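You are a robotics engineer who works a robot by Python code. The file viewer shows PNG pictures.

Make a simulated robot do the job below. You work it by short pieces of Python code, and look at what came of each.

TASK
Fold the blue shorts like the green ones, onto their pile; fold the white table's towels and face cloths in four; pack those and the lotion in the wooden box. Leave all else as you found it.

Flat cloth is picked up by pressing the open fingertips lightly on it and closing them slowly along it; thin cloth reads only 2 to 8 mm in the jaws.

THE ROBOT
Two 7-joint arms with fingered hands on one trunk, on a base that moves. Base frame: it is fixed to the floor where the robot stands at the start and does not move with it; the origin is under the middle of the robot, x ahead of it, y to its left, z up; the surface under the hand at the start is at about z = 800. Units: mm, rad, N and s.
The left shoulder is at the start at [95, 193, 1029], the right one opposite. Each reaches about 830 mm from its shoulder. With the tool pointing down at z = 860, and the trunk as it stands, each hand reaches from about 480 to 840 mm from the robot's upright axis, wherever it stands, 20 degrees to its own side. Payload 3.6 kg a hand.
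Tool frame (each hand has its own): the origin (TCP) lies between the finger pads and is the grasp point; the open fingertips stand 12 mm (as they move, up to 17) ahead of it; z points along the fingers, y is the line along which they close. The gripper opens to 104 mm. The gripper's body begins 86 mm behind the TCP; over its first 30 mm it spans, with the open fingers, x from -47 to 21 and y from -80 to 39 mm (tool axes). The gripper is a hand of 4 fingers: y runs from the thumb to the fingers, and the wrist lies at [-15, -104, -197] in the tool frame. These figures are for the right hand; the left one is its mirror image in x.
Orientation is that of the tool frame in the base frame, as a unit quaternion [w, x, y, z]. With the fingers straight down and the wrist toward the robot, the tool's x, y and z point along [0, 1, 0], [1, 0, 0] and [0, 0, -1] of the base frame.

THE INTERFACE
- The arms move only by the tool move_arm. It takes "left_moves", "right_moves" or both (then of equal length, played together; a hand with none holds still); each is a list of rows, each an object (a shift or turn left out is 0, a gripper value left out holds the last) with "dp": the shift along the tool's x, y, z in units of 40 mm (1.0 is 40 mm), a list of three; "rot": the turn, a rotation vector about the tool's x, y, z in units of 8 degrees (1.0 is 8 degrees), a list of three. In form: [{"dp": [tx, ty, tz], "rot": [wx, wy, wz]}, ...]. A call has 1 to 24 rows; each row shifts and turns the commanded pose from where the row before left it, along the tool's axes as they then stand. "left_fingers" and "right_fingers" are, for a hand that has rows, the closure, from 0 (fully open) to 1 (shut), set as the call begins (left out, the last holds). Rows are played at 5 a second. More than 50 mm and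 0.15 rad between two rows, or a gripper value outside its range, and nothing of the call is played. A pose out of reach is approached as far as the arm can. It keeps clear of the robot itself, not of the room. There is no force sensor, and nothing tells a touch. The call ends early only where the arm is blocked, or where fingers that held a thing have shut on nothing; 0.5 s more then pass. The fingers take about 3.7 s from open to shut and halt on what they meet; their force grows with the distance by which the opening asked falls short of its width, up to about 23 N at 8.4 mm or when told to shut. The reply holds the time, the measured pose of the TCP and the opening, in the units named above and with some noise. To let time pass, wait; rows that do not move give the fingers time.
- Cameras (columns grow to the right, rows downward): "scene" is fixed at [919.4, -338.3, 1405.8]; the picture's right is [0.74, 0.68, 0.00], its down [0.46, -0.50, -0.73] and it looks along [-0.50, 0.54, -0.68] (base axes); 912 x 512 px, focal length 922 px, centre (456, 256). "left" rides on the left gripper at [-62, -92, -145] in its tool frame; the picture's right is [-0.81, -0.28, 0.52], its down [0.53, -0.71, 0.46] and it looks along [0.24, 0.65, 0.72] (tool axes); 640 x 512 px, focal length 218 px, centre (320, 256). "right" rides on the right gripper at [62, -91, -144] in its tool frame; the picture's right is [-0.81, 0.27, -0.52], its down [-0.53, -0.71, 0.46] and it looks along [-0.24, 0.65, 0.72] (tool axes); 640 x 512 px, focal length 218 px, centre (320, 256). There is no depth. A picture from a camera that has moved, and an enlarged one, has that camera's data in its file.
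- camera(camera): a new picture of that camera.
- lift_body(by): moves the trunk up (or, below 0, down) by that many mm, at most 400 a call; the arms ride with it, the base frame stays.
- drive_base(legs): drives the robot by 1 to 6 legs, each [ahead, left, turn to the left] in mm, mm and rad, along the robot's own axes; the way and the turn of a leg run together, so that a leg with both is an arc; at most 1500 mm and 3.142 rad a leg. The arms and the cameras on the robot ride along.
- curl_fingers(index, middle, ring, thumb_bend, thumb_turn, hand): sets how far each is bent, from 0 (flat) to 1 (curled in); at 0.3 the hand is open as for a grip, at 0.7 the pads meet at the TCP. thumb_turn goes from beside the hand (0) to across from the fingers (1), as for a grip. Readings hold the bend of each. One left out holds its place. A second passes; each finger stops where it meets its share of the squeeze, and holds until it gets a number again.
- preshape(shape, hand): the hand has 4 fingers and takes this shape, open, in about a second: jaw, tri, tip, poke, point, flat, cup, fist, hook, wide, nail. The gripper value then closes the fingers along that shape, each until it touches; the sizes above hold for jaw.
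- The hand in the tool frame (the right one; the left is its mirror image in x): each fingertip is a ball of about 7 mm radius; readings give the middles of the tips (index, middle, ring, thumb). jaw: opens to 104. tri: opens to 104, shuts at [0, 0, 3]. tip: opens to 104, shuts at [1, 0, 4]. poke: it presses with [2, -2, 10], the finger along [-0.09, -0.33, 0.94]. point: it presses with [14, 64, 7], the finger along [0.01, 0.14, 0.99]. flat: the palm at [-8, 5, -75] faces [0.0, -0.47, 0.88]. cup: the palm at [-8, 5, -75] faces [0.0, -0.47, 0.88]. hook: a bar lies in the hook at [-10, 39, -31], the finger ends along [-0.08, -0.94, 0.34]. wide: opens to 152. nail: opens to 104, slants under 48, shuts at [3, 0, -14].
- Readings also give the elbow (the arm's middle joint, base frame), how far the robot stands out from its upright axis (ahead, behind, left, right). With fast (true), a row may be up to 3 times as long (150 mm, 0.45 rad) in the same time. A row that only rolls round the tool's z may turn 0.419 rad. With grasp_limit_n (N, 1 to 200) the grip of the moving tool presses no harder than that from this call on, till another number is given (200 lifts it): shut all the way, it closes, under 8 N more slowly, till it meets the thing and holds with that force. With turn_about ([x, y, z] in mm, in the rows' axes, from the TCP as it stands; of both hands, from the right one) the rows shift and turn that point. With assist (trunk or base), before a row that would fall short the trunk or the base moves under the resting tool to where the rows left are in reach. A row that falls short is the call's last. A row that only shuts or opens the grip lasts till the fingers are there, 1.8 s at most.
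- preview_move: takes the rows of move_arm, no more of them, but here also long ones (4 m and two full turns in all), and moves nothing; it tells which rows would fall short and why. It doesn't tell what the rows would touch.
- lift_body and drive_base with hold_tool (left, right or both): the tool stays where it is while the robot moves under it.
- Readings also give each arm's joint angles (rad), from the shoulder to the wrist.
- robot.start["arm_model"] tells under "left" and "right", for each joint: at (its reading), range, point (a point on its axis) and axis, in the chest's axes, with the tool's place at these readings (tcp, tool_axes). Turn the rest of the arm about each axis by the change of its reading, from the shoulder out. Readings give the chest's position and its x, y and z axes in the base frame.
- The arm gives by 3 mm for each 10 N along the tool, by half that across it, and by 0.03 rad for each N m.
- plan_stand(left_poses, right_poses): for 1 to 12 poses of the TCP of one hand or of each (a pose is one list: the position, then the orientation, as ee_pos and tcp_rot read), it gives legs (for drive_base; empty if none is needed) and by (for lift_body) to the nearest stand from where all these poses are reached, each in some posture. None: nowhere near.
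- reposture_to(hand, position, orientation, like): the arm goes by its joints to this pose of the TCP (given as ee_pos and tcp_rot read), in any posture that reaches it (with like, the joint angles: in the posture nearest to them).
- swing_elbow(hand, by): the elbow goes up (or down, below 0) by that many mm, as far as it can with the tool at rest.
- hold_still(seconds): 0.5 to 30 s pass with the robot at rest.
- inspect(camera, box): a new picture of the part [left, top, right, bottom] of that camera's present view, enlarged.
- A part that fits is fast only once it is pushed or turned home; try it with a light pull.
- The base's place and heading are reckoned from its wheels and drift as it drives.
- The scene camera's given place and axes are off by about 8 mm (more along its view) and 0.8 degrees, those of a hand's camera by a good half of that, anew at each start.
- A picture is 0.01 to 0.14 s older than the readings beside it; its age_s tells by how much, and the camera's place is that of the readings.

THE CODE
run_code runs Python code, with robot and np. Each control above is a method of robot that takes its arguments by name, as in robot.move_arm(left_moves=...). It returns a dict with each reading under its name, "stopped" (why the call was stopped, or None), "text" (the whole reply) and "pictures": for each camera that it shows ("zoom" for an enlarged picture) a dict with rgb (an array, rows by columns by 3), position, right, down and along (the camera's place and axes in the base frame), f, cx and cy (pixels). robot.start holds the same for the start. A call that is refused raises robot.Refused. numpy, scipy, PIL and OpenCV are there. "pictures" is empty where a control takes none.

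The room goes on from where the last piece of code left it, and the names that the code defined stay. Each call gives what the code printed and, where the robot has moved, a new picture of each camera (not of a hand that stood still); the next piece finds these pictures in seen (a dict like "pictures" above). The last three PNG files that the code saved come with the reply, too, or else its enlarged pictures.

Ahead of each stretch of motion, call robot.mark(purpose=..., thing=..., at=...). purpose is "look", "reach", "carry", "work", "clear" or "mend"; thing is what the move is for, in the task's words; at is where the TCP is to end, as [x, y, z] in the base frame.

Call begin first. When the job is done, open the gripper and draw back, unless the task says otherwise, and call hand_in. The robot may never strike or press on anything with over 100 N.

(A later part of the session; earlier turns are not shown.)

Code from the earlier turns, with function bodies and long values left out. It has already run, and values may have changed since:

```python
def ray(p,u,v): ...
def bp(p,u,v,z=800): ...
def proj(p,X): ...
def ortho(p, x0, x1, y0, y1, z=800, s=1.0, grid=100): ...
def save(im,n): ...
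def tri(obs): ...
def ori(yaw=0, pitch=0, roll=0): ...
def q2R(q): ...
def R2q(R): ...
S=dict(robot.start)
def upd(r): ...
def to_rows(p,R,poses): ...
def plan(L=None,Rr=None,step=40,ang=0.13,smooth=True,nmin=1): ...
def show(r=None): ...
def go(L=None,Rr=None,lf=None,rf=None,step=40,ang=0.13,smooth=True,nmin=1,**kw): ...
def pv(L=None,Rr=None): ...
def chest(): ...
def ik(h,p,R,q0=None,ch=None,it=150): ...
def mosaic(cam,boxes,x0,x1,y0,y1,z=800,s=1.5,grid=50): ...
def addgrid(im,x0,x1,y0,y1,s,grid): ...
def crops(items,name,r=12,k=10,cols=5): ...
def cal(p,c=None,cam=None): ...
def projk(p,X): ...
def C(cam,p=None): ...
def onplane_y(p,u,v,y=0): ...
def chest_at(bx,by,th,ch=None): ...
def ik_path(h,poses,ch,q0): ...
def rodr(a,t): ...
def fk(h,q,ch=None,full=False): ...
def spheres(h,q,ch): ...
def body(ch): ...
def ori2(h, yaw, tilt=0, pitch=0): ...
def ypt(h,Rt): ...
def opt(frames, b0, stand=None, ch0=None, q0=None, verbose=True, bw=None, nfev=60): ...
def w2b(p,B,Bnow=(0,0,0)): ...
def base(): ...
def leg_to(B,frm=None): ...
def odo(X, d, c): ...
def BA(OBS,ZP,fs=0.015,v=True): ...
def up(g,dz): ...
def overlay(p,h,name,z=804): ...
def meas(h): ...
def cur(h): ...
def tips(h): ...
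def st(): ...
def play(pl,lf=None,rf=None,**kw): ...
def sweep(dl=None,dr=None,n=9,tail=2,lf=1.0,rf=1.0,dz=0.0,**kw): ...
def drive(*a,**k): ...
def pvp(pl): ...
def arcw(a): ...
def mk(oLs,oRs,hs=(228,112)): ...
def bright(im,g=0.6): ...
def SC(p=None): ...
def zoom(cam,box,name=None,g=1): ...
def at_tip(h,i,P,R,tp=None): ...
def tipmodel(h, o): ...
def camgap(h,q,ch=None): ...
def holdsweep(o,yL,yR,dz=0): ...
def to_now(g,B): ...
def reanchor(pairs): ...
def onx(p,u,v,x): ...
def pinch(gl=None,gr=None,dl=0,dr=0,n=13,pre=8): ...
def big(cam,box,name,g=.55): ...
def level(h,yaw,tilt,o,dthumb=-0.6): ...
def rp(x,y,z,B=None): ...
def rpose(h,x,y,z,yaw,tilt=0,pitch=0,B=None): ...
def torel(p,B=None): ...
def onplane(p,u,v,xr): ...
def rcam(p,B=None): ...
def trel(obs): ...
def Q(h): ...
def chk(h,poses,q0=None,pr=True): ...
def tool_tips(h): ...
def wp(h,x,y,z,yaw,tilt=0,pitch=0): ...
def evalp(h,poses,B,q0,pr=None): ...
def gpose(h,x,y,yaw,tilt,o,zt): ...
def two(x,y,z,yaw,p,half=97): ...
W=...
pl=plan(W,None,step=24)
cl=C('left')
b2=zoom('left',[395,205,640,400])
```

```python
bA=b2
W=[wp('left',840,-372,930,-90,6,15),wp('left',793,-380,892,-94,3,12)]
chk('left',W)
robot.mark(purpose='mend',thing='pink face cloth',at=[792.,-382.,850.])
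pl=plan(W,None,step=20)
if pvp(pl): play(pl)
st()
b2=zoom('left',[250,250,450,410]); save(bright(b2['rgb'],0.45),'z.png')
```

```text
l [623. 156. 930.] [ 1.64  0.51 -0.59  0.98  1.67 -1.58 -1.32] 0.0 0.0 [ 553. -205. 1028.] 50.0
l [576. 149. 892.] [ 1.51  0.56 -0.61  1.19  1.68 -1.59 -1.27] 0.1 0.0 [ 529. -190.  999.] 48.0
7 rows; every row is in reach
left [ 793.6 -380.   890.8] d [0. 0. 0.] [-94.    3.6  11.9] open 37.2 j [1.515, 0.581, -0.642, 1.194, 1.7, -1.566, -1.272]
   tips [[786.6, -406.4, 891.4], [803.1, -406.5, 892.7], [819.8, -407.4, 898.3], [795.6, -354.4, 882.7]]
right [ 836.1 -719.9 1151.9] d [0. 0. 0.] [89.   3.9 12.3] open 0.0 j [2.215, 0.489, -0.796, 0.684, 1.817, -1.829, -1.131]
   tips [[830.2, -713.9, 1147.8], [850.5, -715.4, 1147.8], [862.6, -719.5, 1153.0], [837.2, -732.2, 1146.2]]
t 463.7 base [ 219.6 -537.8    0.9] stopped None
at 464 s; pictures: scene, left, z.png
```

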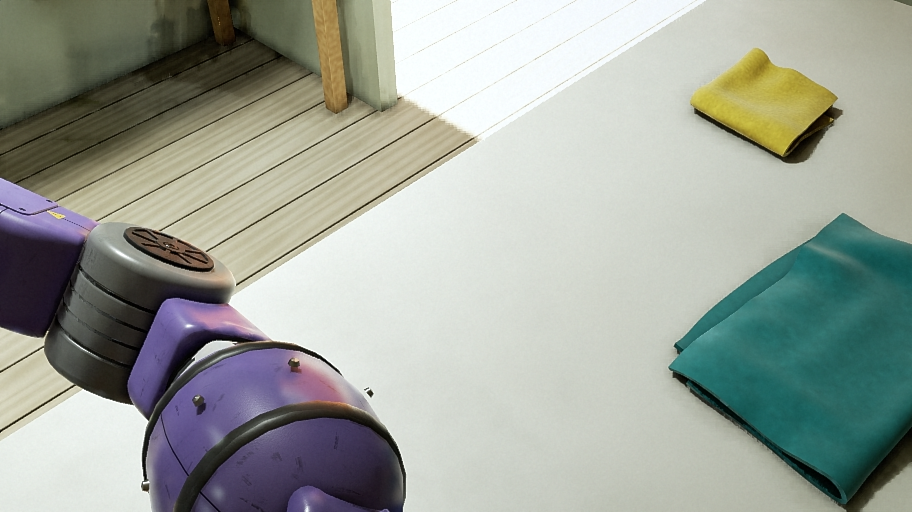

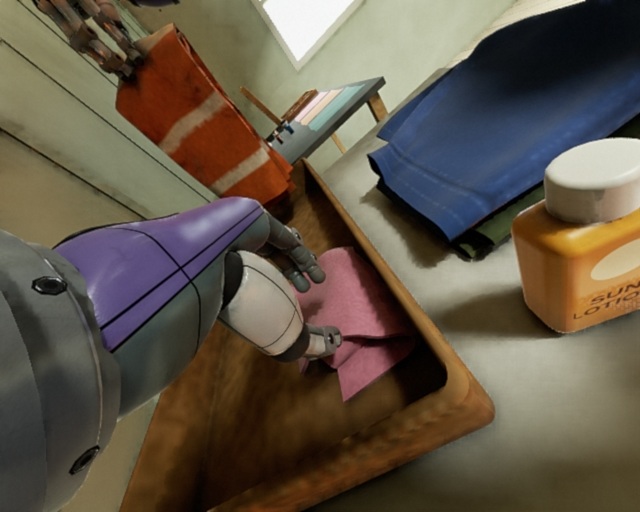

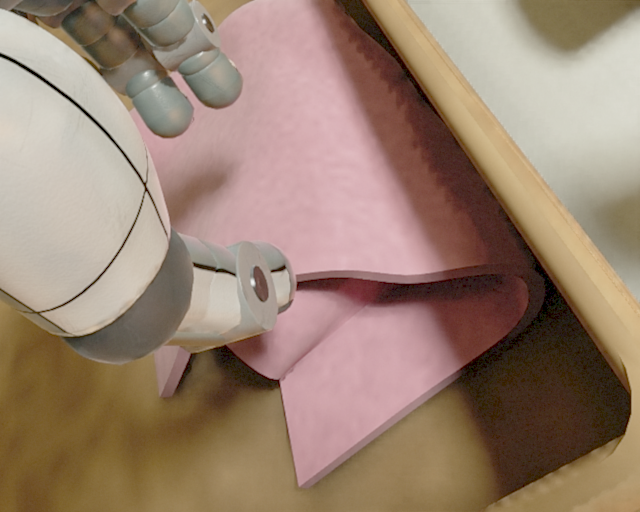

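```python
for nm,p,q in [('in2',(280,467),(303,487)),('ruck',(246,375),(281,380)),('tube',(617,330),(537,295)),('dip',(440,305),(415,279)),('edge',(340,290),(330,274)),('outer',(102,375),(165,396))]:
    X,e=tri([(bA,*p),(b2,*q)]); print(nm,np.round(X),e)
```

```text
in2 [ 836. -340.  816.] [array([-0.1, -0.3]), array([0.2, 0.3])]
ruck [ 831. -367.  821.] [array([0.3, 0.5]), array([-0.1, -0.6])]
tube [ 751. -346.  831.] [array([3.2, 4. ]), array([-2.1, -3.8])]
dip [ 776. -363.  836.] [array([0.4, 0.5]), array([-0.2, -0.5])]
edge [ 793. -369.  848.] [array([-0.1, -0.4]), array([0.2, 0.4])]
outer [ 880. -387.  814.] [array([-0.3, -0.9]), array([0.3, 1.1])]
at 464 s; pictures: none, as the robot has not moved
```

```python
W=[wp('left',794,-384,865,-94,3,15),wp('left',794,-384,847,-94,3,15),wp('left',794,-394,847,-94,3,16)]
pl=plan(W,None,step=7)
if pvp(pl):
    play(pl); st()
    b1=zoom('left',[250,250,450,410])
    if not S['stopped']:
        play(plan([wp('left',794,-392,848,-94,3,16)],None,step=1,nmin=7),lf=1.0); st(); print(tool_tips('left'))
    b2=zoom('left',[250,250,450,410]); save(bright(np.hstack([b1['rgb'],b2['rgb']]),0.45),'z.png')
```

```text
8 rows; every row is in reach
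left [ 793.7 -393.5  847.1] d [0. 0. 0.] [-94.4   2.7  15.8] open 37.2 j [1.449, 0.527, -0.628, 1.093, 1.712, -1.529, -1.386]
   tips [[786.4, -419.7, 849.6], [803.0, -419.9, 850.5], [819.7, -420.7, 855.9], [795.9, -368.5, 837.3]]
right [ 836.1 -719.9 1151.9] d [0. 0. 0.] [89.   3.9 12.3] open 0.0 j [2.215, 0.489, -0.796, 0.684, 1.817, -1.829, -1.131]
   tips [[830.2, -713.9, 1147.8], [850.5, -715.4, 1147.8], [862.6, -719.5, 1153.0], [838.2, -732.9, 1146.2]]
t 466.1 base [ 219.6 -537.8    0.9] stopped None
left [ 794.  -392.2  848.1] d [0. 0. 0.] [-94.    3.1  16.2] open 0.0 j [1.442, 0.534, -0.62, 1.103, 1.716, -1.52, -1.384]
   tips [[787.1, -396.3, 844.3], [804.7, -398.1, 844.4], [822.2, -395.1, 848.4], [794.7, -380.2, 839.6]]
right [ 836.2 -720.  1151.9] d [0. 0. 0.] [89.   3.9 12.3] open 0.0 j [2.215, 0.489, -0.796, 0.684, 1.817, -1.829, -1.131]
   tips [[830.3, -714.0, 1147.8], [850.6, -715.5, 1147.8], [862.7, -719.6, 1153.0], [838.3, -733.0, 1146.2]]
t 467.9 base [ 219.6 -537.8    0.9] stopped None
[[ -6.9   3.3   4.6]
 [ 10.8   3.9   5.6]
 [ 28.3   1.    1.5]
 [ -0.4 -13.9   4.8]]
at 468 s; pictures: scene, left, z.png
```

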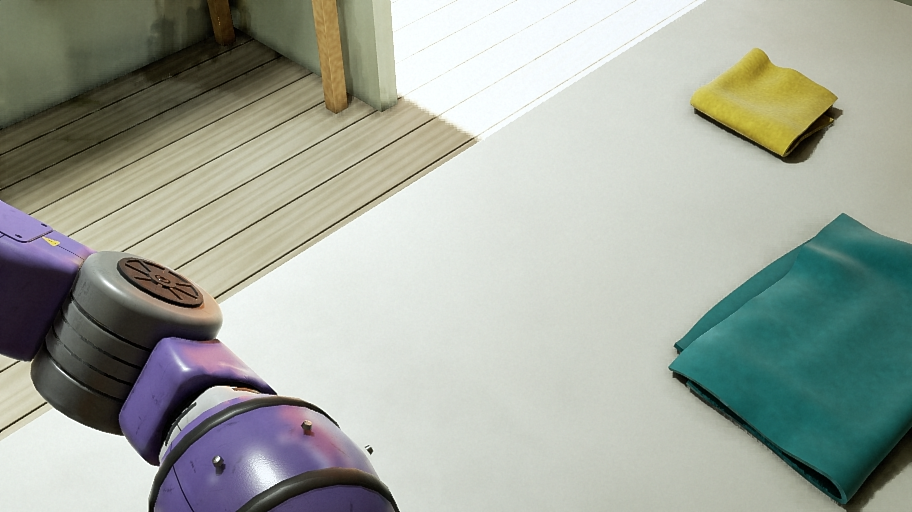

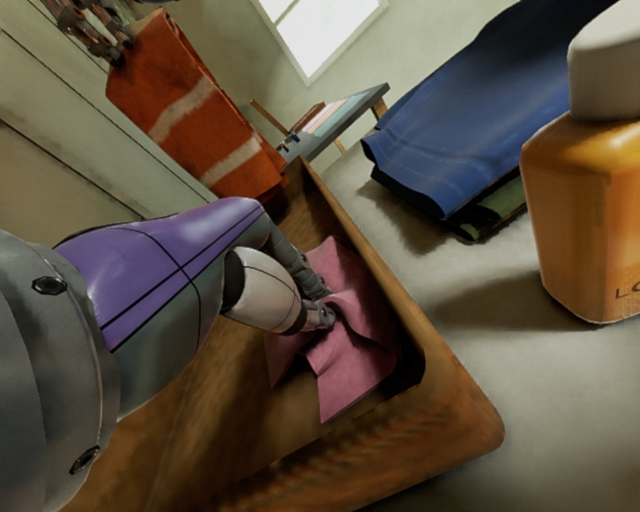

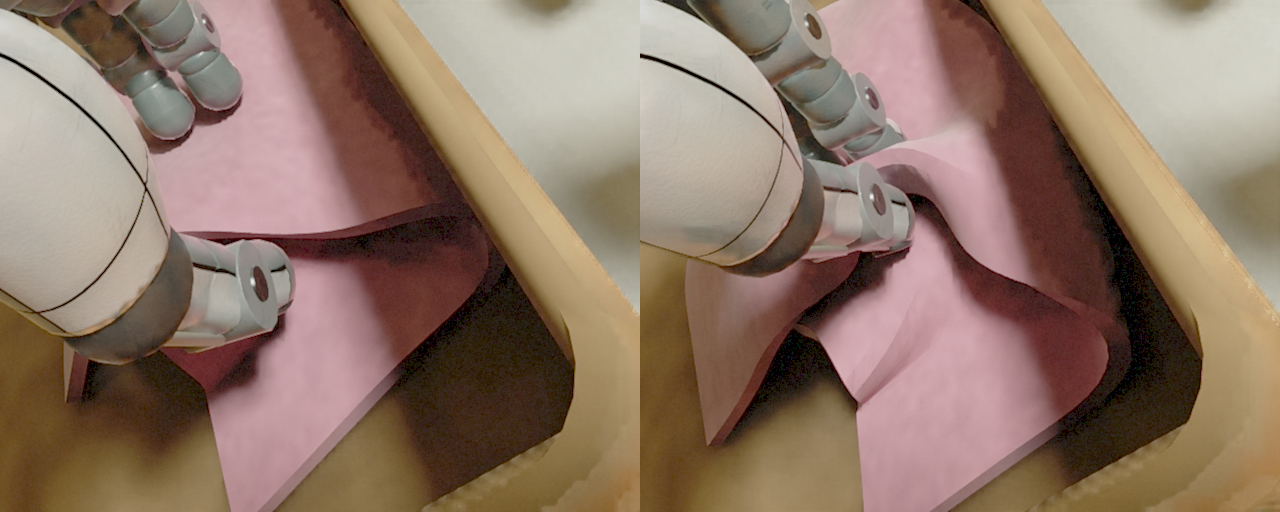

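```python
L=[wp('left',796,-418,892,-94,3,10),wp('left',799,-468,925,-93,3,0),wp('left',802,-530,932,-92,3,-12)]
R_=[wp('right',832,-735,1168,89,4,13),wp('right',824,-755,1182,89,4,14),wp('right',816,-772,1188,89,4,14)]
pl=plan(L,R_,step=16)
if pvp(pl): play(pl)
st()
b2=zoom('left',[250,250,510,460]); save(bright(b2['rgb'],0.45),'z.png')
```

```text
11 rows; every row is in reach
left [ 802.6 -529.2  931.3] d [0. 0. 0.] [-91.5   2.8 -12. ] open 0.0 j [1.808, 0.218, -0.953, 1.182, 1.353, -1.6, -0.798]
   tips [[795.5, -532.6, 924.7], [814.4, -533.4, 926.6], [830.4, -530.8, 933.3], [803.4, -518.7, 928.8]]
right [ 815.5 -772.4 1187.5] d [0. 0. 0.] [89.   3.8 13.6] open 0.0 j [2.316, 0.531, -0.773, 0.55, 1.81, -1.96, -1.194]
   tips [[809.6, -766.3, 1183.6], [829.9, -767.8, 1183.5], [842.0, -772.0, 1188.6], [817.6, -785.3, 1181.6]]
t 470.8 base [ 219.6 -537.9    0.9] stopped None
at 471 s; pictures: scene, right, left, z.png
```

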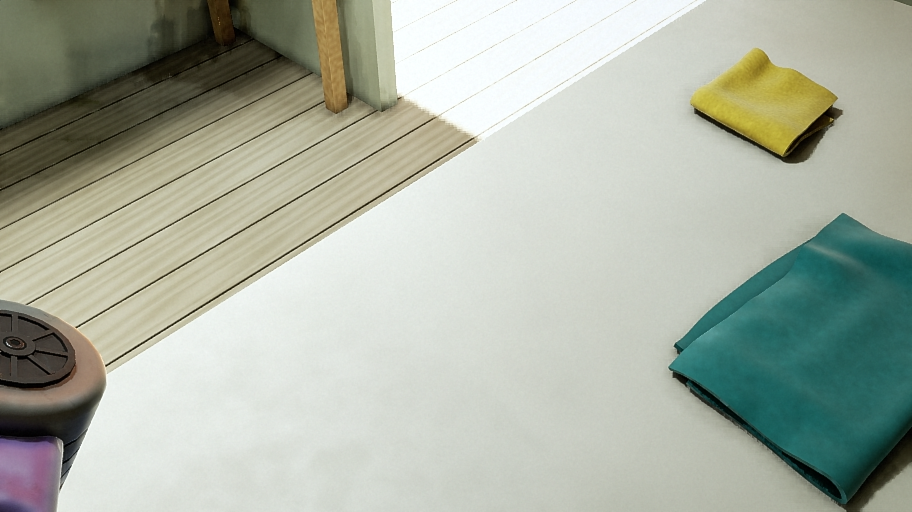

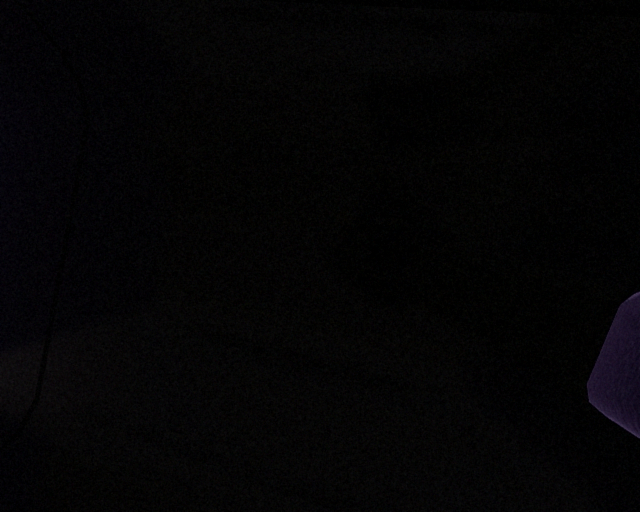

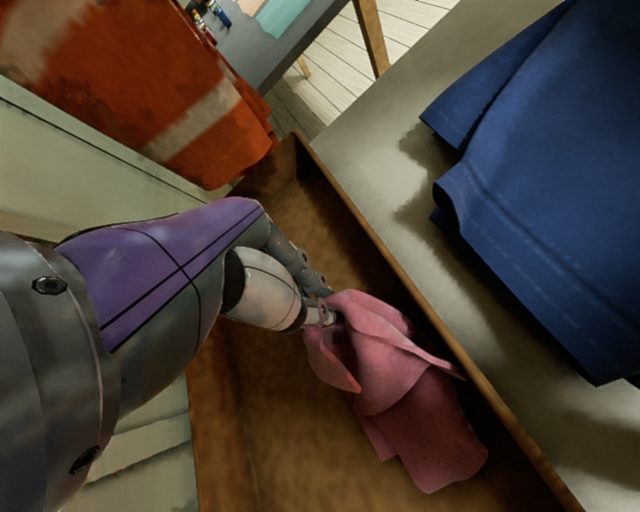

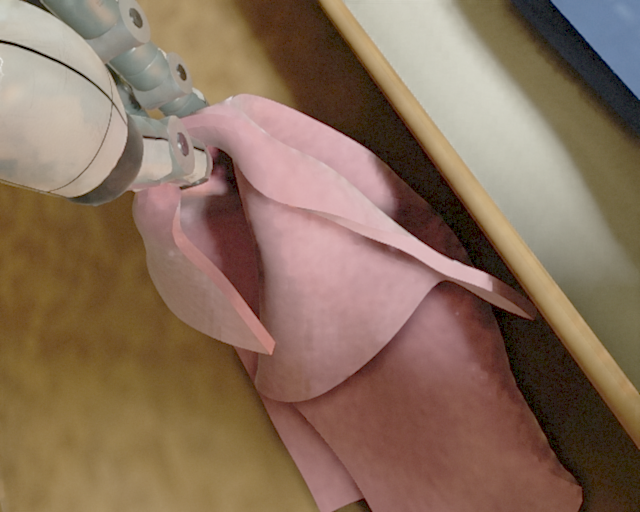

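```python
L=[wp('left',812,-585,912,-88,2,-25),wp('left',820,-635,868,-84,2,-34),wp('left',824,-662,843,-82,2,-38)]
chk('left',L)
pl=plan(L,None,step=16)
if pvp(pl): play(pl)
st()
b2=zoom('left',[250,250,530,510]); save(bright(b2['rgb'],0.45),'z.png')
```

```text
l [592. -57. 912.] [ 1.92 -0.07 -1.1   0.82  1.22 -1.61 -0.75] 0.0 0.0 [ 600. -391. 1089.] 61.0
l [ 599. -107.  868.] [ 2.03 -0.36 -1.57  0.36  1.53 -1.4  -0.78] 9.9 0.055 [ 576. -479. 1110.] 70.0
l [ 602. -134.  843.] [ 1.95 -0.36 -1.46  0.43  1.32 -1.37 -0.66] 26.3 0.133 [ 575. -479. 1101.] 77.0
11 rows; left hand would fall short: row 8, 9, 10, 11 (row 8: joint 2 at its end (1 is at the shoulder); short by 16.0 mm and 0.035 rad; no clear posture reaches the last pose from here; it does with the base 71.0 mm ahead and -71.0 to the left; it does with the tool turned by [-0.332, -0.332, -0.244] rad about the base axes; with assist the robot looks for a place from which the rows are in reach)
left [ 802.6 -529.2  931.3] d [0. 0. 0.] [-91.5   2.8 -12. ] open 0.0 j [1.808, 0.218, -0.953, 1.182, 1.353, -1.6, -0.798]
   tips [[795.5, -532.6, 924.7], [814.4, -533.4, 926.6], [830.4, -530.8, 933.3], [803.4, -518.7, 928.8]]
right [ 815.5 -772.4 1187.5] d [0. 0. 0.] [89.   3.8 13.6] open 0.0 j [2.316, 0.531, -0.773, 0.55, 1.81, -1.96, -1.194]
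   tips [[809.6, -766.3, 1183.6], [829.9, -767.8, 1183.5], [842.0, -772.0, 1188.6], [817.6, -785.3, 1181.6]]
t 470.8 base [ 219.6 -537.9    0.9] stopped None
at 473 s; pictures: scene, z.png
```

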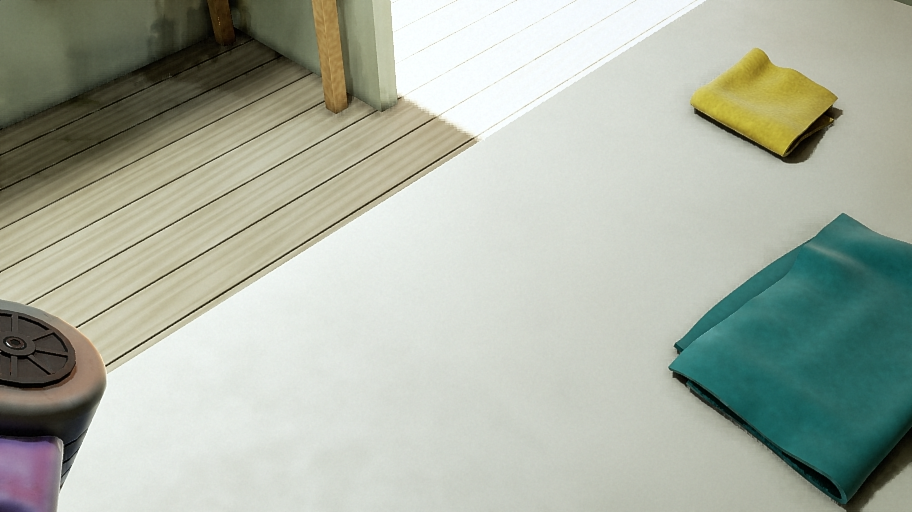

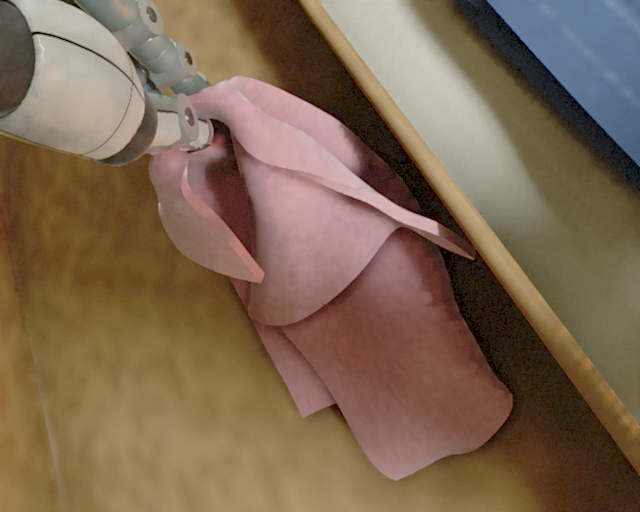

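```python
for yaw,tilt,p in [(-90,8,-18),(-90,10,-22),(-96,10,-22),(-90,6,-12)]:
    L=[wp('left',808,-585,912,-91,5,-16),wp('left',812,-630,870,yaw,tilt,p),wp('left',814,-655,842,yaw,tilt,p)]
    o=chk('left',L,pr=False); print(yaw,tilt,p,np.round(o[-1][0],2),[round(float(e[1]),1) for e in o],np.round(o[-1][3]))
L=[wp('left',808,-585,912,-91,5,-16),wp('left',812,-630,870,-92,9,-20),wp('left',814,-655,842,-92,10,-22)]
pl=plan(L,None,step=16)
if pvp(pl): play(pl)
st()
b2=zoom('left',[250,250,560,510]); save(bright(b2['rgb'],0.45),'z.png')
```

```text
-90 8 -18 [ 1.8  -0.18 -1.13  0.75  1.15 -1.34 -0.83] [0.1, 0.2, 0.1] [ 586. -423. 1052.]
-90 10 -22 [ 1.81 -0.21 -1.17  0.73  1.11 -1.35 -0.82] [0.1, 0.0, 0.1] [ 585. -433. 1056.]
-96 10 -22 [ 1.82 -0.21 -1.16  0.72  1.14 -1.36 -0.94] [0.1, 0.2, 0.1] [ 585. -433. 1057.]
-90 6 -12 [ 1.76 -0.13 -1.07  0.79  1.2  -1.31 -0.85] [0.1, 0.1, 0.1] [ 587. -408. 1042.]
10 rows; every row is in reach
left [ 813.6 -655.9  842.1] d [0. 0. 0.] [-92.   10.1 -22.1] open 0.0 j [1.913, -0.183, -1.428, 0.728, 1.382, -1.253, -0.819]
   tips [[807.3, -657.7, 834.1], [825.8, -659.9, 838.2], [840.8, -659.3, 847.1], [815.1, -645.1, 841.5]]
right [ 815.7 -772.3 1188.2] d [0. 0. 0.] [89.   3.8 13.7] open 0.0 j [2.321, 0.527, -0.773, 0.543, 1.808, -1.96, -1.196]
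   tips [[809.8, -766.2, 1184.3], [830.1, -767.7, 1184.2], [842.2, -771.9, 1189.3], [817.8, -785.2, 1182.2]]
t 475.5 base [ 219.6 -537.9    0.9] stopped None
at 476 s; pictures: scene, left, z.png
```

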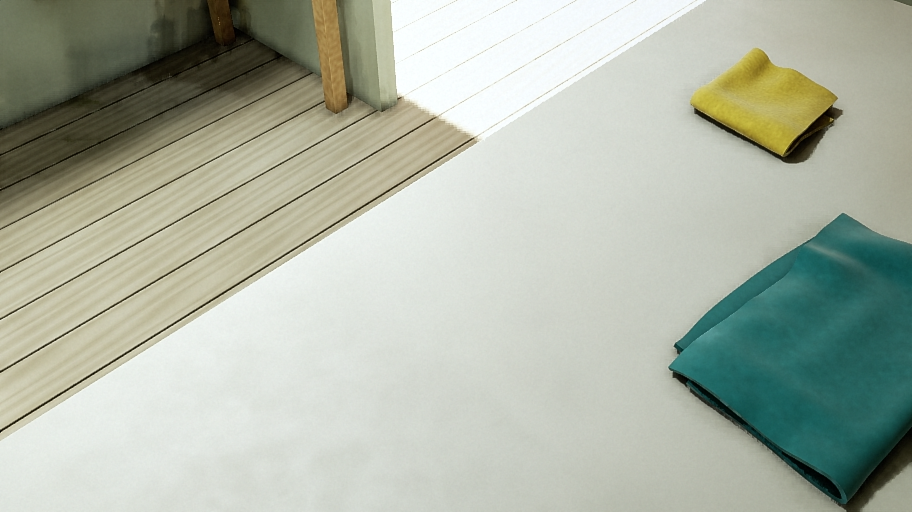

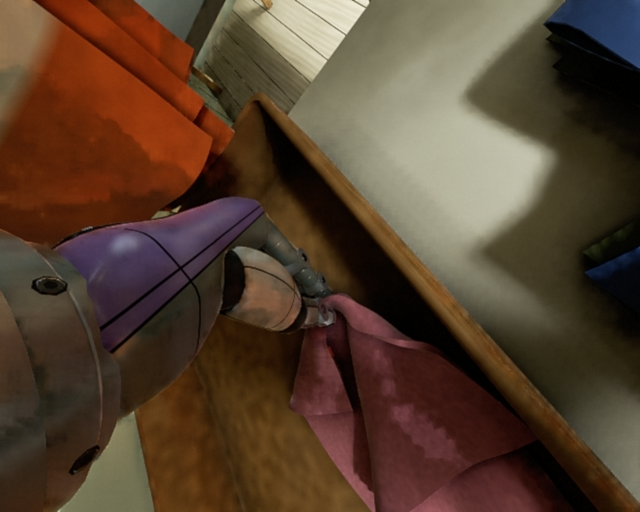

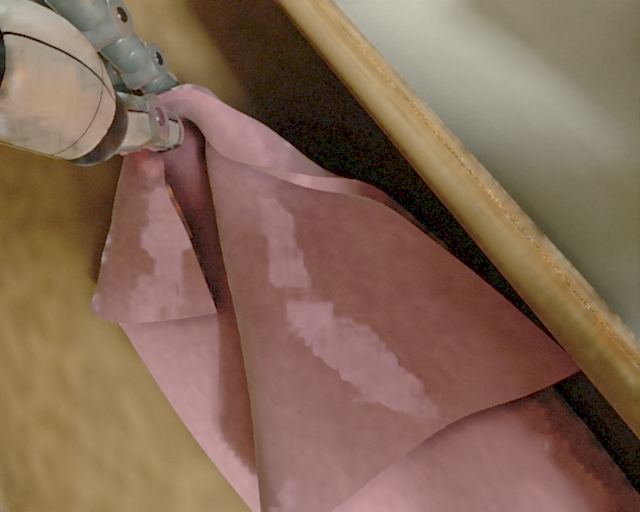

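```python
robot.mark(purpose='mend',thing='pink face cloth',at=[790.,-250.,1185.])
L=[wp('left',814,-625,910,-91,8,-12),wp('left',814,-540,1020,-89,6,2),wp('left',808,-440,1140,-86,6,12),wp('left',795,-370,1185,-82,8,14),wp('left',780,-280,1185,-76,10,14)]
chk('left',L)
pl=plan(L,None,step=28)
if pvp(pl): play(pl)
st()
```

```text
l [593. -97. 910.] [ 1.96  0.05 -1.3   1.01  1.49 -1.3  -0.75] 0.0 0.0 [ 604. -355. 1093.] 77.0
l [ 594.  -12. 1020.] [ 2.    0.35 -1.09  1.21  1.71 -1.38 -0.77] 0.0 0.0 [ 594. -259. 1115.] 71.0
l [ 590.   88. 1140.] [ 2.12  0.54 -0.91  1.17  1.9  -1.54 -0.81] 0.0 0.0 [ 570. -201. 1153.] 59.0
l [ 578.  159. 1185.] [ 2.17  0.68 -0.85  1.18  1.94 -1.61 -0.8 ] 0.0 0.0 [ 545. -164. 1169.] 55.0
l [ 564.  249. 1185.] [ 2.15  0.87 -0.81  1.22  1.94 -1.64 -0.84] 0.0 0.0 [ 507. -119. 1162.] 51.0
20 rows; every row is in reach
left [ 781.6 -279.1 1185.8] d [0. 0. 0.] [-76.2   9.6  13.9] open 0.0 j [2.18, 0.867, -0.857, 1.19, 1.97, -1.637, -0.86]
   tips [[778.4, -287.9, 1181.0], [797.6, -279.8, 1184.4], [808.0, -271.7, 1191.1], [781.3, -271.2, 1180.1]]
right [ 815.4 -771.9 1188.3] d [0. 0. 0.] [89.   3.8 13.6] open 0.0 j [2.321, 0.527, -0.773, 0.543, 1.808, -1.96, -1.196]
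   tips [[809.5, -765.8, 1184.4], [829.8, -767.3, 1184.3], [841.9, -771.5, 1189.4], [817.5, -784.8, 1182.4]]
t 480.6 base [ 219.6 -537.8    0.9] stopped None
at 481 s; pictures: scene, left
```

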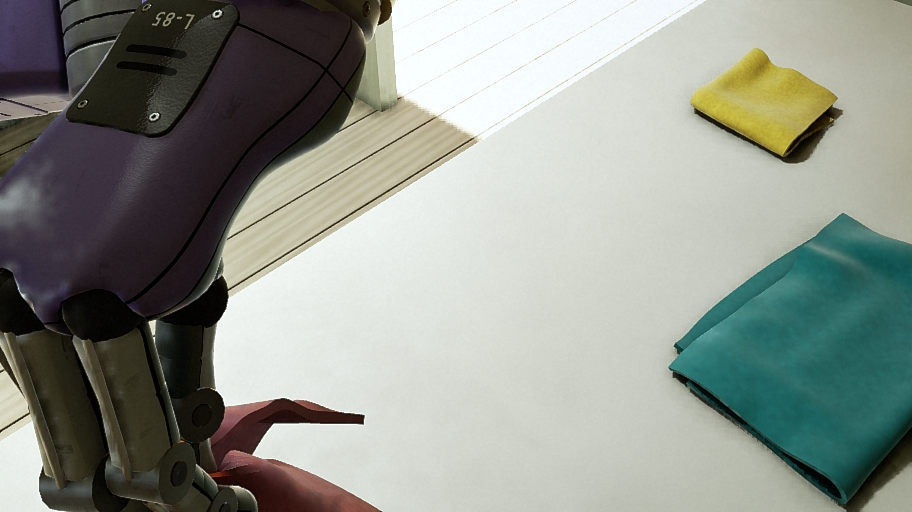

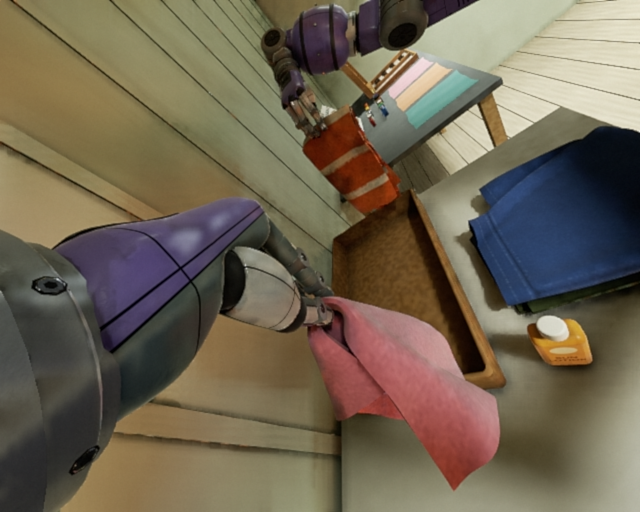

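```python
W=[wp('right',830,-745,1182,89,4,14),wp('right',836,-742,1145,89,4,10),wp('right',836,-760,1112,90,4,4),wp('right',836,-742,1088,90,4,-2),wp('right',836,-672,1020,90,4,-12),wp('right',836,-595,937,90,5,-22),wp('right',836,-525,866,90,6,-28),wp('right',836,-492,845,90,6,-30)]
chk('right',W)
pl=plan(None,W,step=24)
robot.mark(purpose='carry',thing='orange towel',at=list(map(float,W[-1][0])))
if pvp(pl): play(pl)
st()
b2=zoom('left',[300,160,520,400]); save(bright(b2['rgb'],0.55),'z.png')
```

```text
r [ 607. -217. 1182.] [ 2.32  0.47 -0.78  0.5   1.8  -1.91 -1.21] 0.1 0.0 [ 577. -849. 1213.] 19.0
r [ 613. -214. 1145.] [ 2.23  0.5  -0.8   0.64  1.78 -1.87 -1.19] 0.1 0.0 [ 580. -857. 1187.] 23.0
r [ 613. -232. 1112.] [ 2.19  0.53 -0.84  0.69  1.73 -1.87 -1.23] 0.0 0.0 [ 578. -865. 1174.] 23.0
r [ 613. -214. 1088.] [ 2.13  0.53 -0.89  0.84  1.68 -1.83 -1.16] 0.1 0.0 [ 580. -865. 1159.] 27.0
r [ 614. -144. 1020.] [ 2.03  0.45 -0.99  1.05  1.56 -1.71 -0.99] 0.0 0.0 [ 592. -840. 1125.] 43.0
r [615. -67. 937.] [ 1.95  0.27 -1.15  1.05  1.39 -1.59 -0.87] 0.0 0.0 [ 605. -784. 1097.] 57.0
r [617.   3. 866.] [ 1.9   0.02 -1.26  0.83  1.27 -1.48 -0.85] 0.0 0.0 [ 606. -707. 1077.] 65.0
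r [617.  36. 845.] [ 1.9  -0.14 -1.29  0.6   1.24 -1.43 -0.9 ] 0.0 0.0 [ 597. -655. 1078.] 67.0
21 rows; every row is in reach
left [ 782.2 -280.  1185.5] d [0. 0. 0.] [-76.2   9.6  13.8] open 0.0 j [2.18, 0.866, -0.857, 1.19, 1.969, -1.637, -0.86]
   tips [[779.0, -288.8, 1180.7], [798.2, -280.7, 1184.1], [808.6, -272.6, 1190.8], [781.9, -272.1, 1179.8]]
right [ 838.2 -492.2  845.2] d [0. 0. 0.] [ 89.7   6.4 -30.1] open 0.0 j [1.936, -0.14, -1.398, 0.592, 1.347, -1.389, -0.897]
   tips [[831.3, -491.7, 838.4], [852.9, -491.3, 840.4], [864.6, -490.5, 848.6], [839.3, -505.2, 849.1]]
t 486.1 base [ 219.6 -537.9    0.9] stopped None
at 487 s; pictures: scene, right, z.png
```

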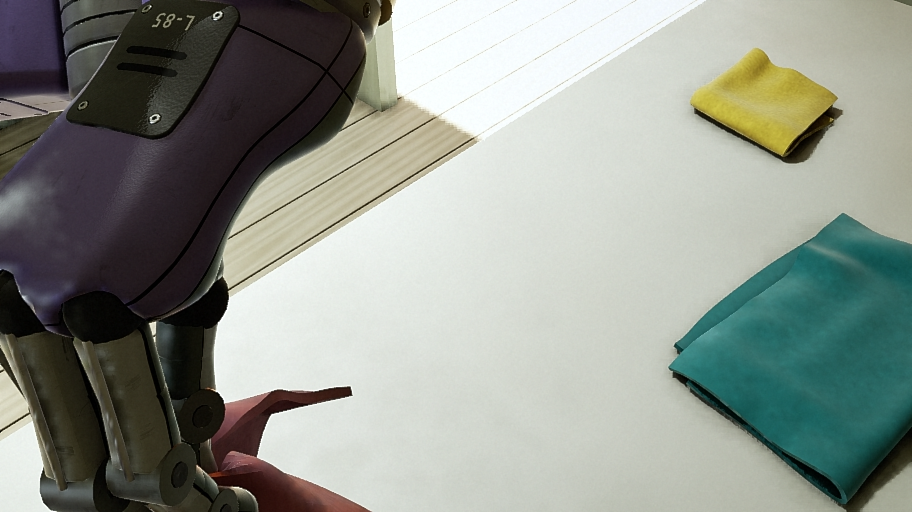

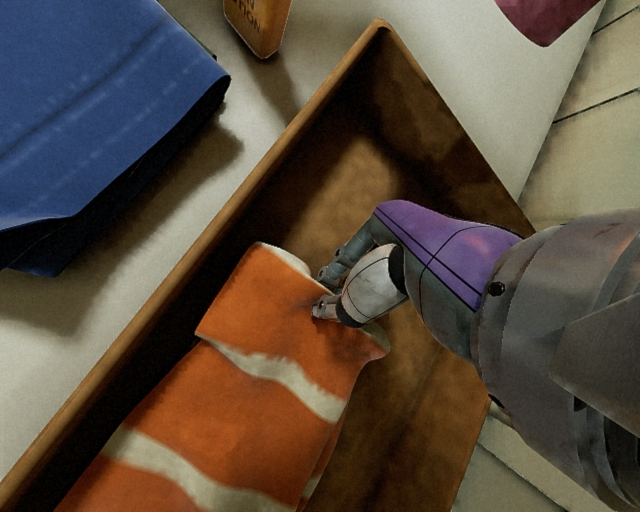

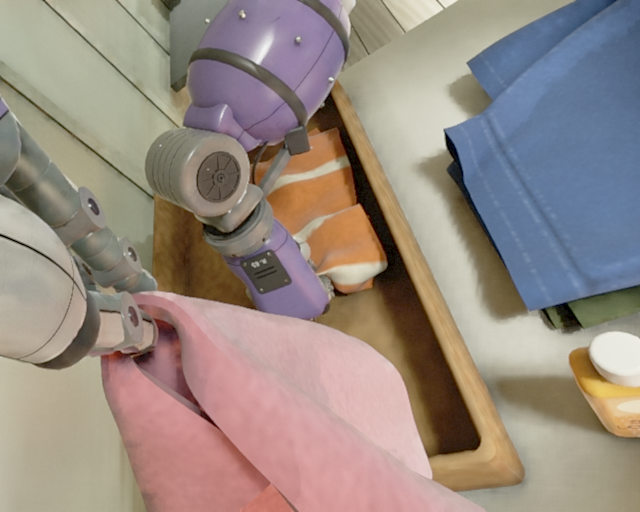

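```python
go(None,[wp('right',836,-481,841,90,6,-30)],step=8)
robot.mark(purpose='clear',thing='orange towel',at=[820.,-470.,980.])
play(plan(None,[wp('right',836,-479,843,90,6,-29),wp('right',836,-470,847,90,6,-27)],step=3,nmin=7),rf=0.6)
W=[wp('right',835,-448,866,90,6,-20),wp('right',830,-452,920,86,6,-10),wp('right',820,-520,985,78,8,0),wp('right',812,-590,1010,72,10,4)]
chk('right',W)
pl=plan(None,W,step=24)
if pvp(pl): play(pl)
st()
b2=zoom('left',[300,160,520,400]); save(bright(b2['rgb'],0.55),'z.png')
```

```text
r [617.  80. 866.] [ 1.94 -0.15 -1.31  0.61  1.4  -1.33 -0.89] 0.1 0.0 [ 599. -654. 1089.] 72.0
r [612.  76. 920.] [ 1.95  0.05 -1.22  0.93  1.45 -1.32 -0.71] 0.0 0.0 [ 609. -714. 1092.] 77.0
r [601.   8. 985.] [ 1.93  0.38 -1.1   1.36  1.48 -1.28 -0.49] 0.1 0.0 [ 596. -818. 1091.] 84.0
r [ 591.  -62. 1010.] [ 1.89  0.61 -1.03  1.58  1.49 -1.25 -0.41] 0.1 0.0 [ 567. -886. 1090.] 87.0
11 rows; every row is in reach
left [ 782.  -279.7 1185.5] d [0. 0. 0.] [-76.2   9.6  13.8] open 0.0 j [2.18, 0.866, -0.857, 1.189, 1.969, -1.637, -0.859]
   tips [[778.8, -288.5, 1180.7], [798.0, -280.4, 1184.1], [808.4, -272.3, 1190.8], [781.7, -271.8, 1179.8]]
right [ 812.8 -591.1 1010.4] d [0. 0. 0.] [72.  10.1  4. ] open 42.3 j [1.918, 0.623, -1.068, 1.574, 1.513, -1.23, -0.414]
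   tips [[816.4, -561.8, 1007.2], [831.9, -568.2, 1010.2], [847.8, -573.0, 1017.1], [804.2, -618.9, 1004.7]]
t 492.5 base [ 219.6 -537.9    0.9] stopped None
at 493 s; pictures: scene, right, z.png
```

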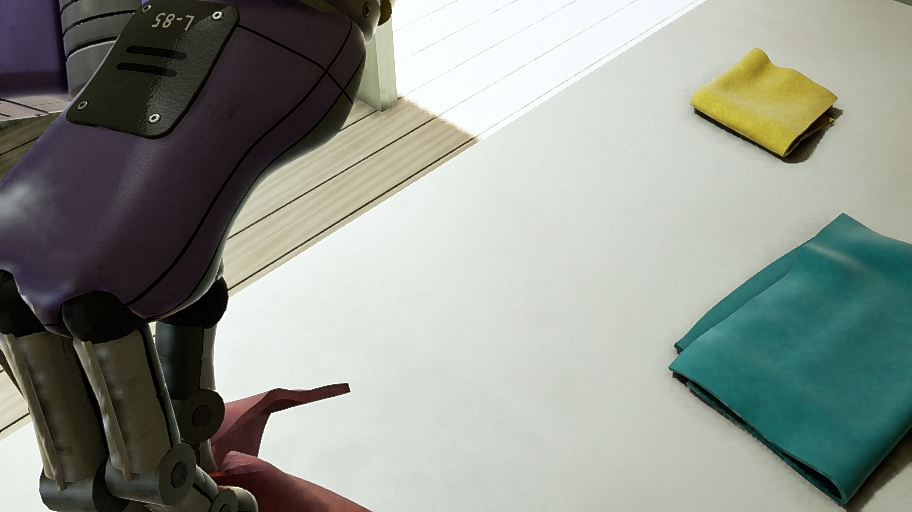

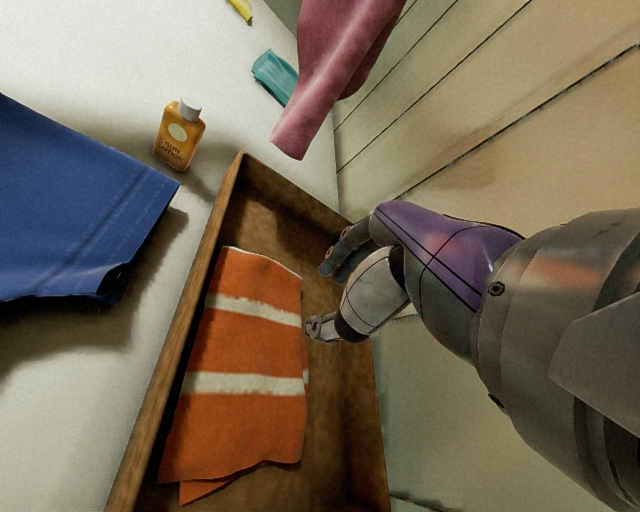

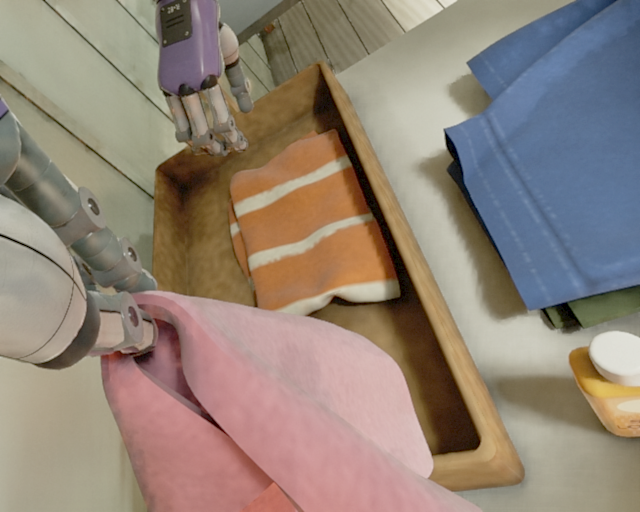

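```python
cr=C('right')
save(bright(ortho(cr,720,1060,-820,-280,828,1.8,50),0.55),'o.png')
b2=zoom('left',[365,195,455,285]); c2=zoom('right',[240,0,440,170]); c3=zoom('right',[145,370,325,512])
save(bright(np.hstack([b2['rgb'],c3['rgb']]),0.55),'z.png'); save(bright(c2['rgb'],0.55),'z2.png')
```

```text
at 493 s; pictures: o.png, z.png, z2.png
```

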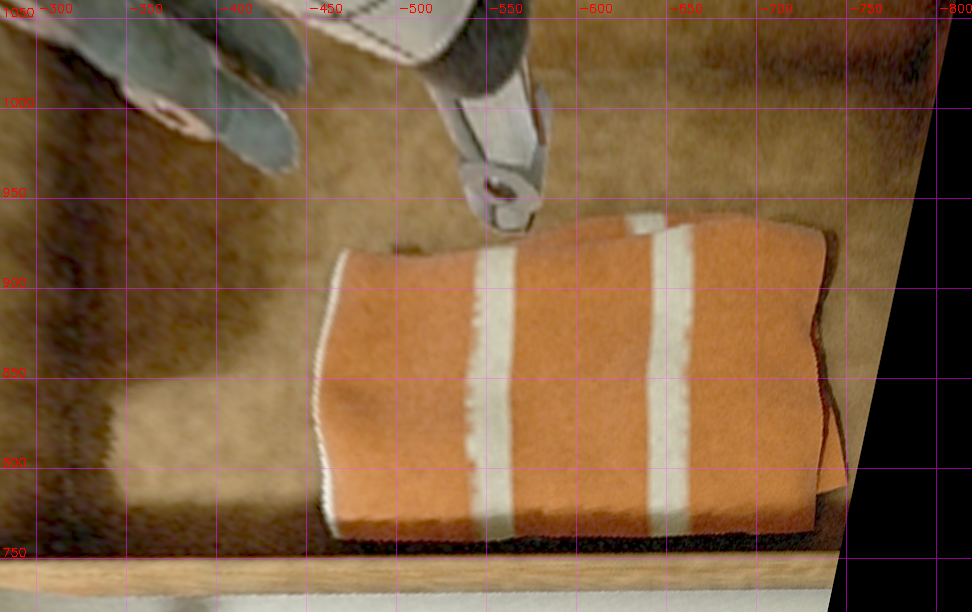

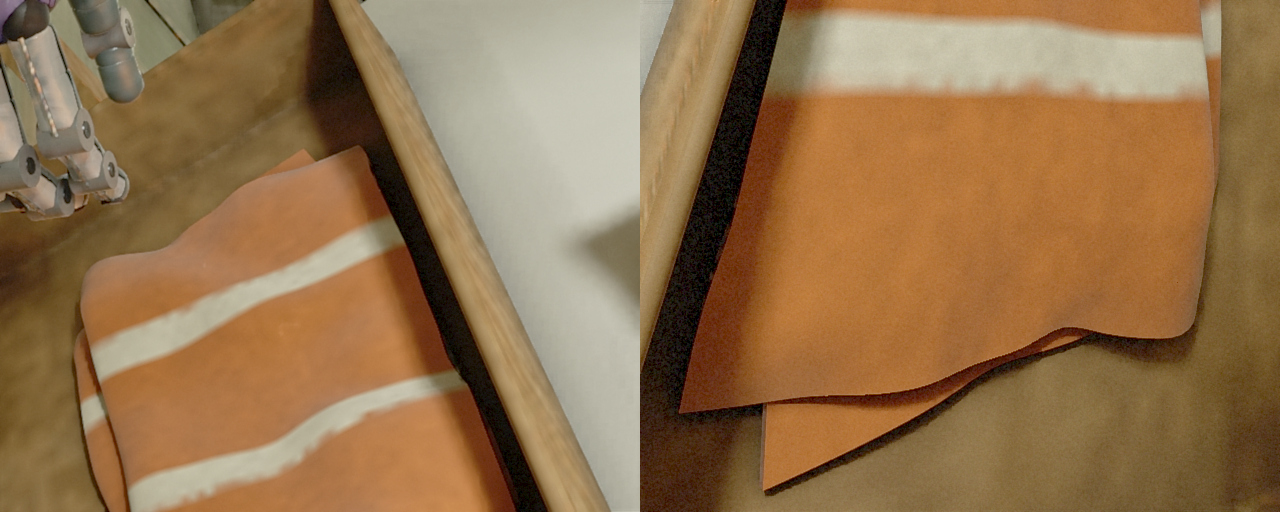

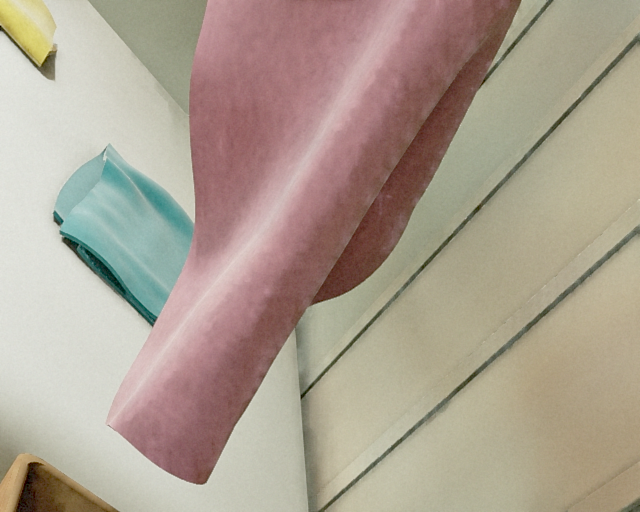

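```python
robot.mark(purpose='mend',thing='pink face cloth',at=[480.,50.,1130.])
drive((10,0,0))
L=[wp('left',540,170,1170,-45,6,12),wp('left',490,70,1150,-5,0,12)]
R_=[wp('right',580,-170,1010,60,8,4),wp('right',560,-235,1005,50,6,4)]
chk('left',L+[wp('left',500,50,1105,0,0,10),wp('left',640,50,960,0,0,5),wp('left',770,50,840,0,0,5)]); chk('right',R_)
pl=plan(L,R_,step=25,ang=0.13)
if pvp(pl): play(pl)
show()
```

```text
l [ 530.  169. 1170.] [ 2.2   0.99 -0.98  1.83  1.62 -1.36  0.09] 0.0 0.0 [ 279.  437. 1166.] 94.0
l [ 480.   69. 1150.] [ 2.38  0.68 -1.17  2.16  1.22 -1.76  1.29] 0.0 0.0 [ 335.  366. 1213.] 95.0
l [ 490.   49. 1105.] [ 2.32  0.6  -1.26  2.15  1.12 -1.78  1.43] 0.0 0.0 [ 354.  343. 1200.] 95.0
l [630.  49. 960.] [ 2.06  0.5  -1.45  1.66  0.86 -1.37  1.19] 0.0 0.0 [ 376.  315. 1121.] 95.0
l [760.  49. 840.] [ 1.9   0.12 -1.49  0.7   0.89 -0.87  0.8 ] 0.1 0.0 [ 395.  199. 1068.] 95.0
r [ 570. -171. 1010.] [ 1.85  0.92 -1.    1.73  1.56 -1.23 -0.34] 0.0 0.0 [ 294. -428. 1095.] 89.0
r [ 550. -236. 1005.] [ 1.8   1.1  -0.97  1.81  1.58 -1.2  -0.25] 0.1 0.0 [ 246. -463. 1099.] 91.0
10 rows; every row is in reach
left [490.0, 69.4, 1149.4] [0.077, 0.734, 0.671, 0.071] open 0.0 j [2.361, 0.675, -1.147, 2.161, 1.21, -1.77, 1.281] elb [337.0, 364.0, 1209.0]
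right [560.0, -235.1, 1005.1] [0.061, 0.341, 0.938, 0.013] open 42.3 j [1.792, 1.1, -0.956, 1.808, 1.574, -1.208, -0.258] elb [247.0, -462.0, 1097.0]
t 501.4 base [10.0, 1.1, -0.0] chest [70.9, -2.3, 1141.9] stopped None
at 502 s; pictures: scene, right, left
```

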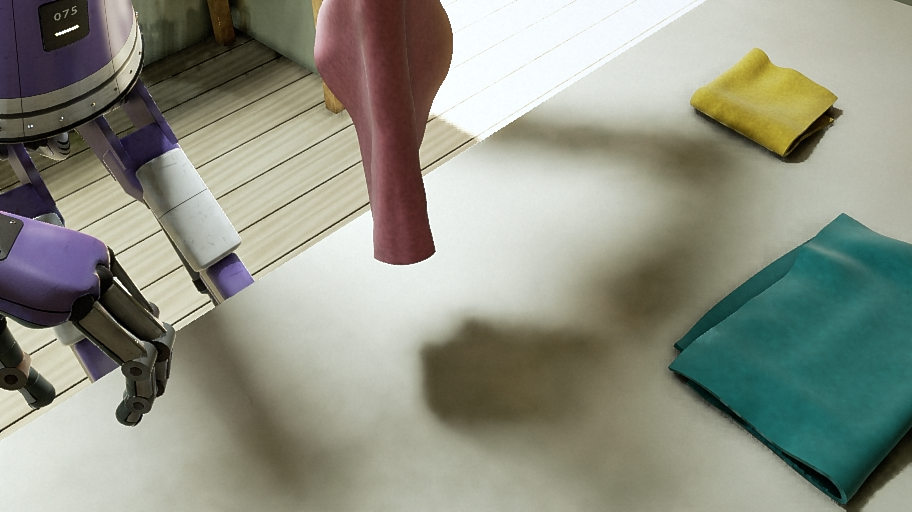

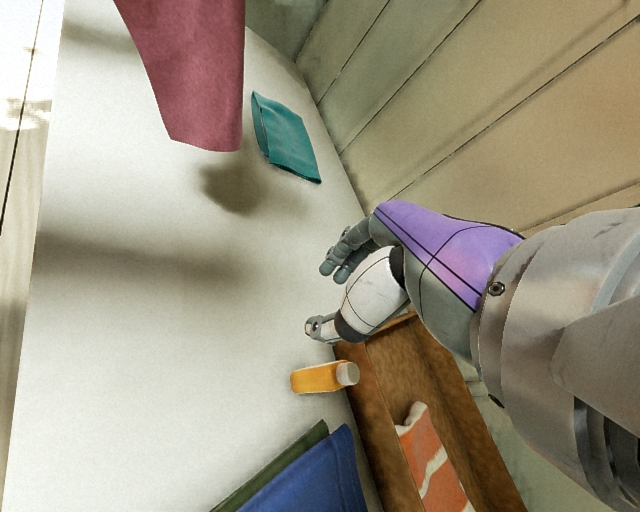

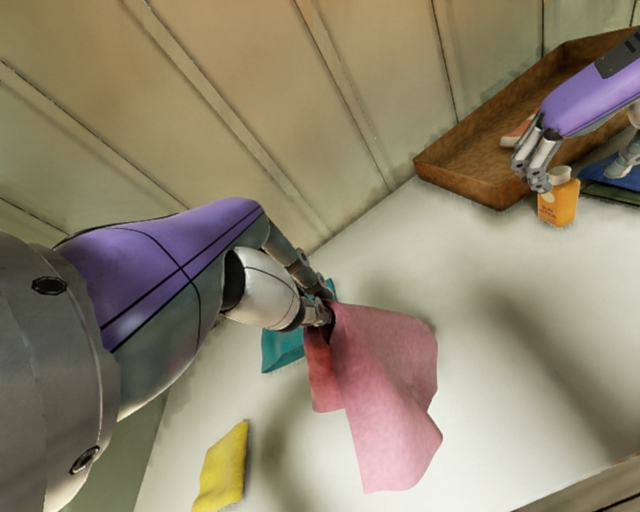

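```python
st()
p=robot.camera(camera='scene')['pictures']['scene']
save(p['rgb'],'sc.png') if False else None
from PIL import Image
Image.fromarray(p['rgb']).save('sc.png')
pl_=robot.camera(camera='left')['pictures']['left']
Image.fromarray(pl_['rgb']).save('l.png')
pr_=robot.camera(camera='right')['pictures']['right']
Image.fromarray(pr_['rgb']).save('r.png')
```

```text
left [ 490.    69.4 1149.4] d [0. 0. 0.] [-5.1  0.1 12. ] open 0.0 j [2.361, 0.675, -1.147, 2.161, 1.21, -1.77, 1.281]
   tips [[495.1, 62.7, 1146.3], [496.2, 83.6, 1145.4], [492.7, 97.2, 1150.2], [483.6, 73.1, 1143.8]]
right [ 560.  -235.1 1005.1] d [0. 0. 0.] [50.2  6.1  3.8] open 42.3 j [1.792, 1.1, -0.956, 1.808, 1.574, -1.208, -0.258]
   tips [[573.9, -209.0, 1002.1], [586.1, -220.7, 1004.1], [599.6, -231.3, 1009.7], [541.5, -257.6, 999.5]]
t 501.4 base [10.   1.1 -0. ] stopped None
at 506 s; pictures: sc.png, l.png, r.png
```

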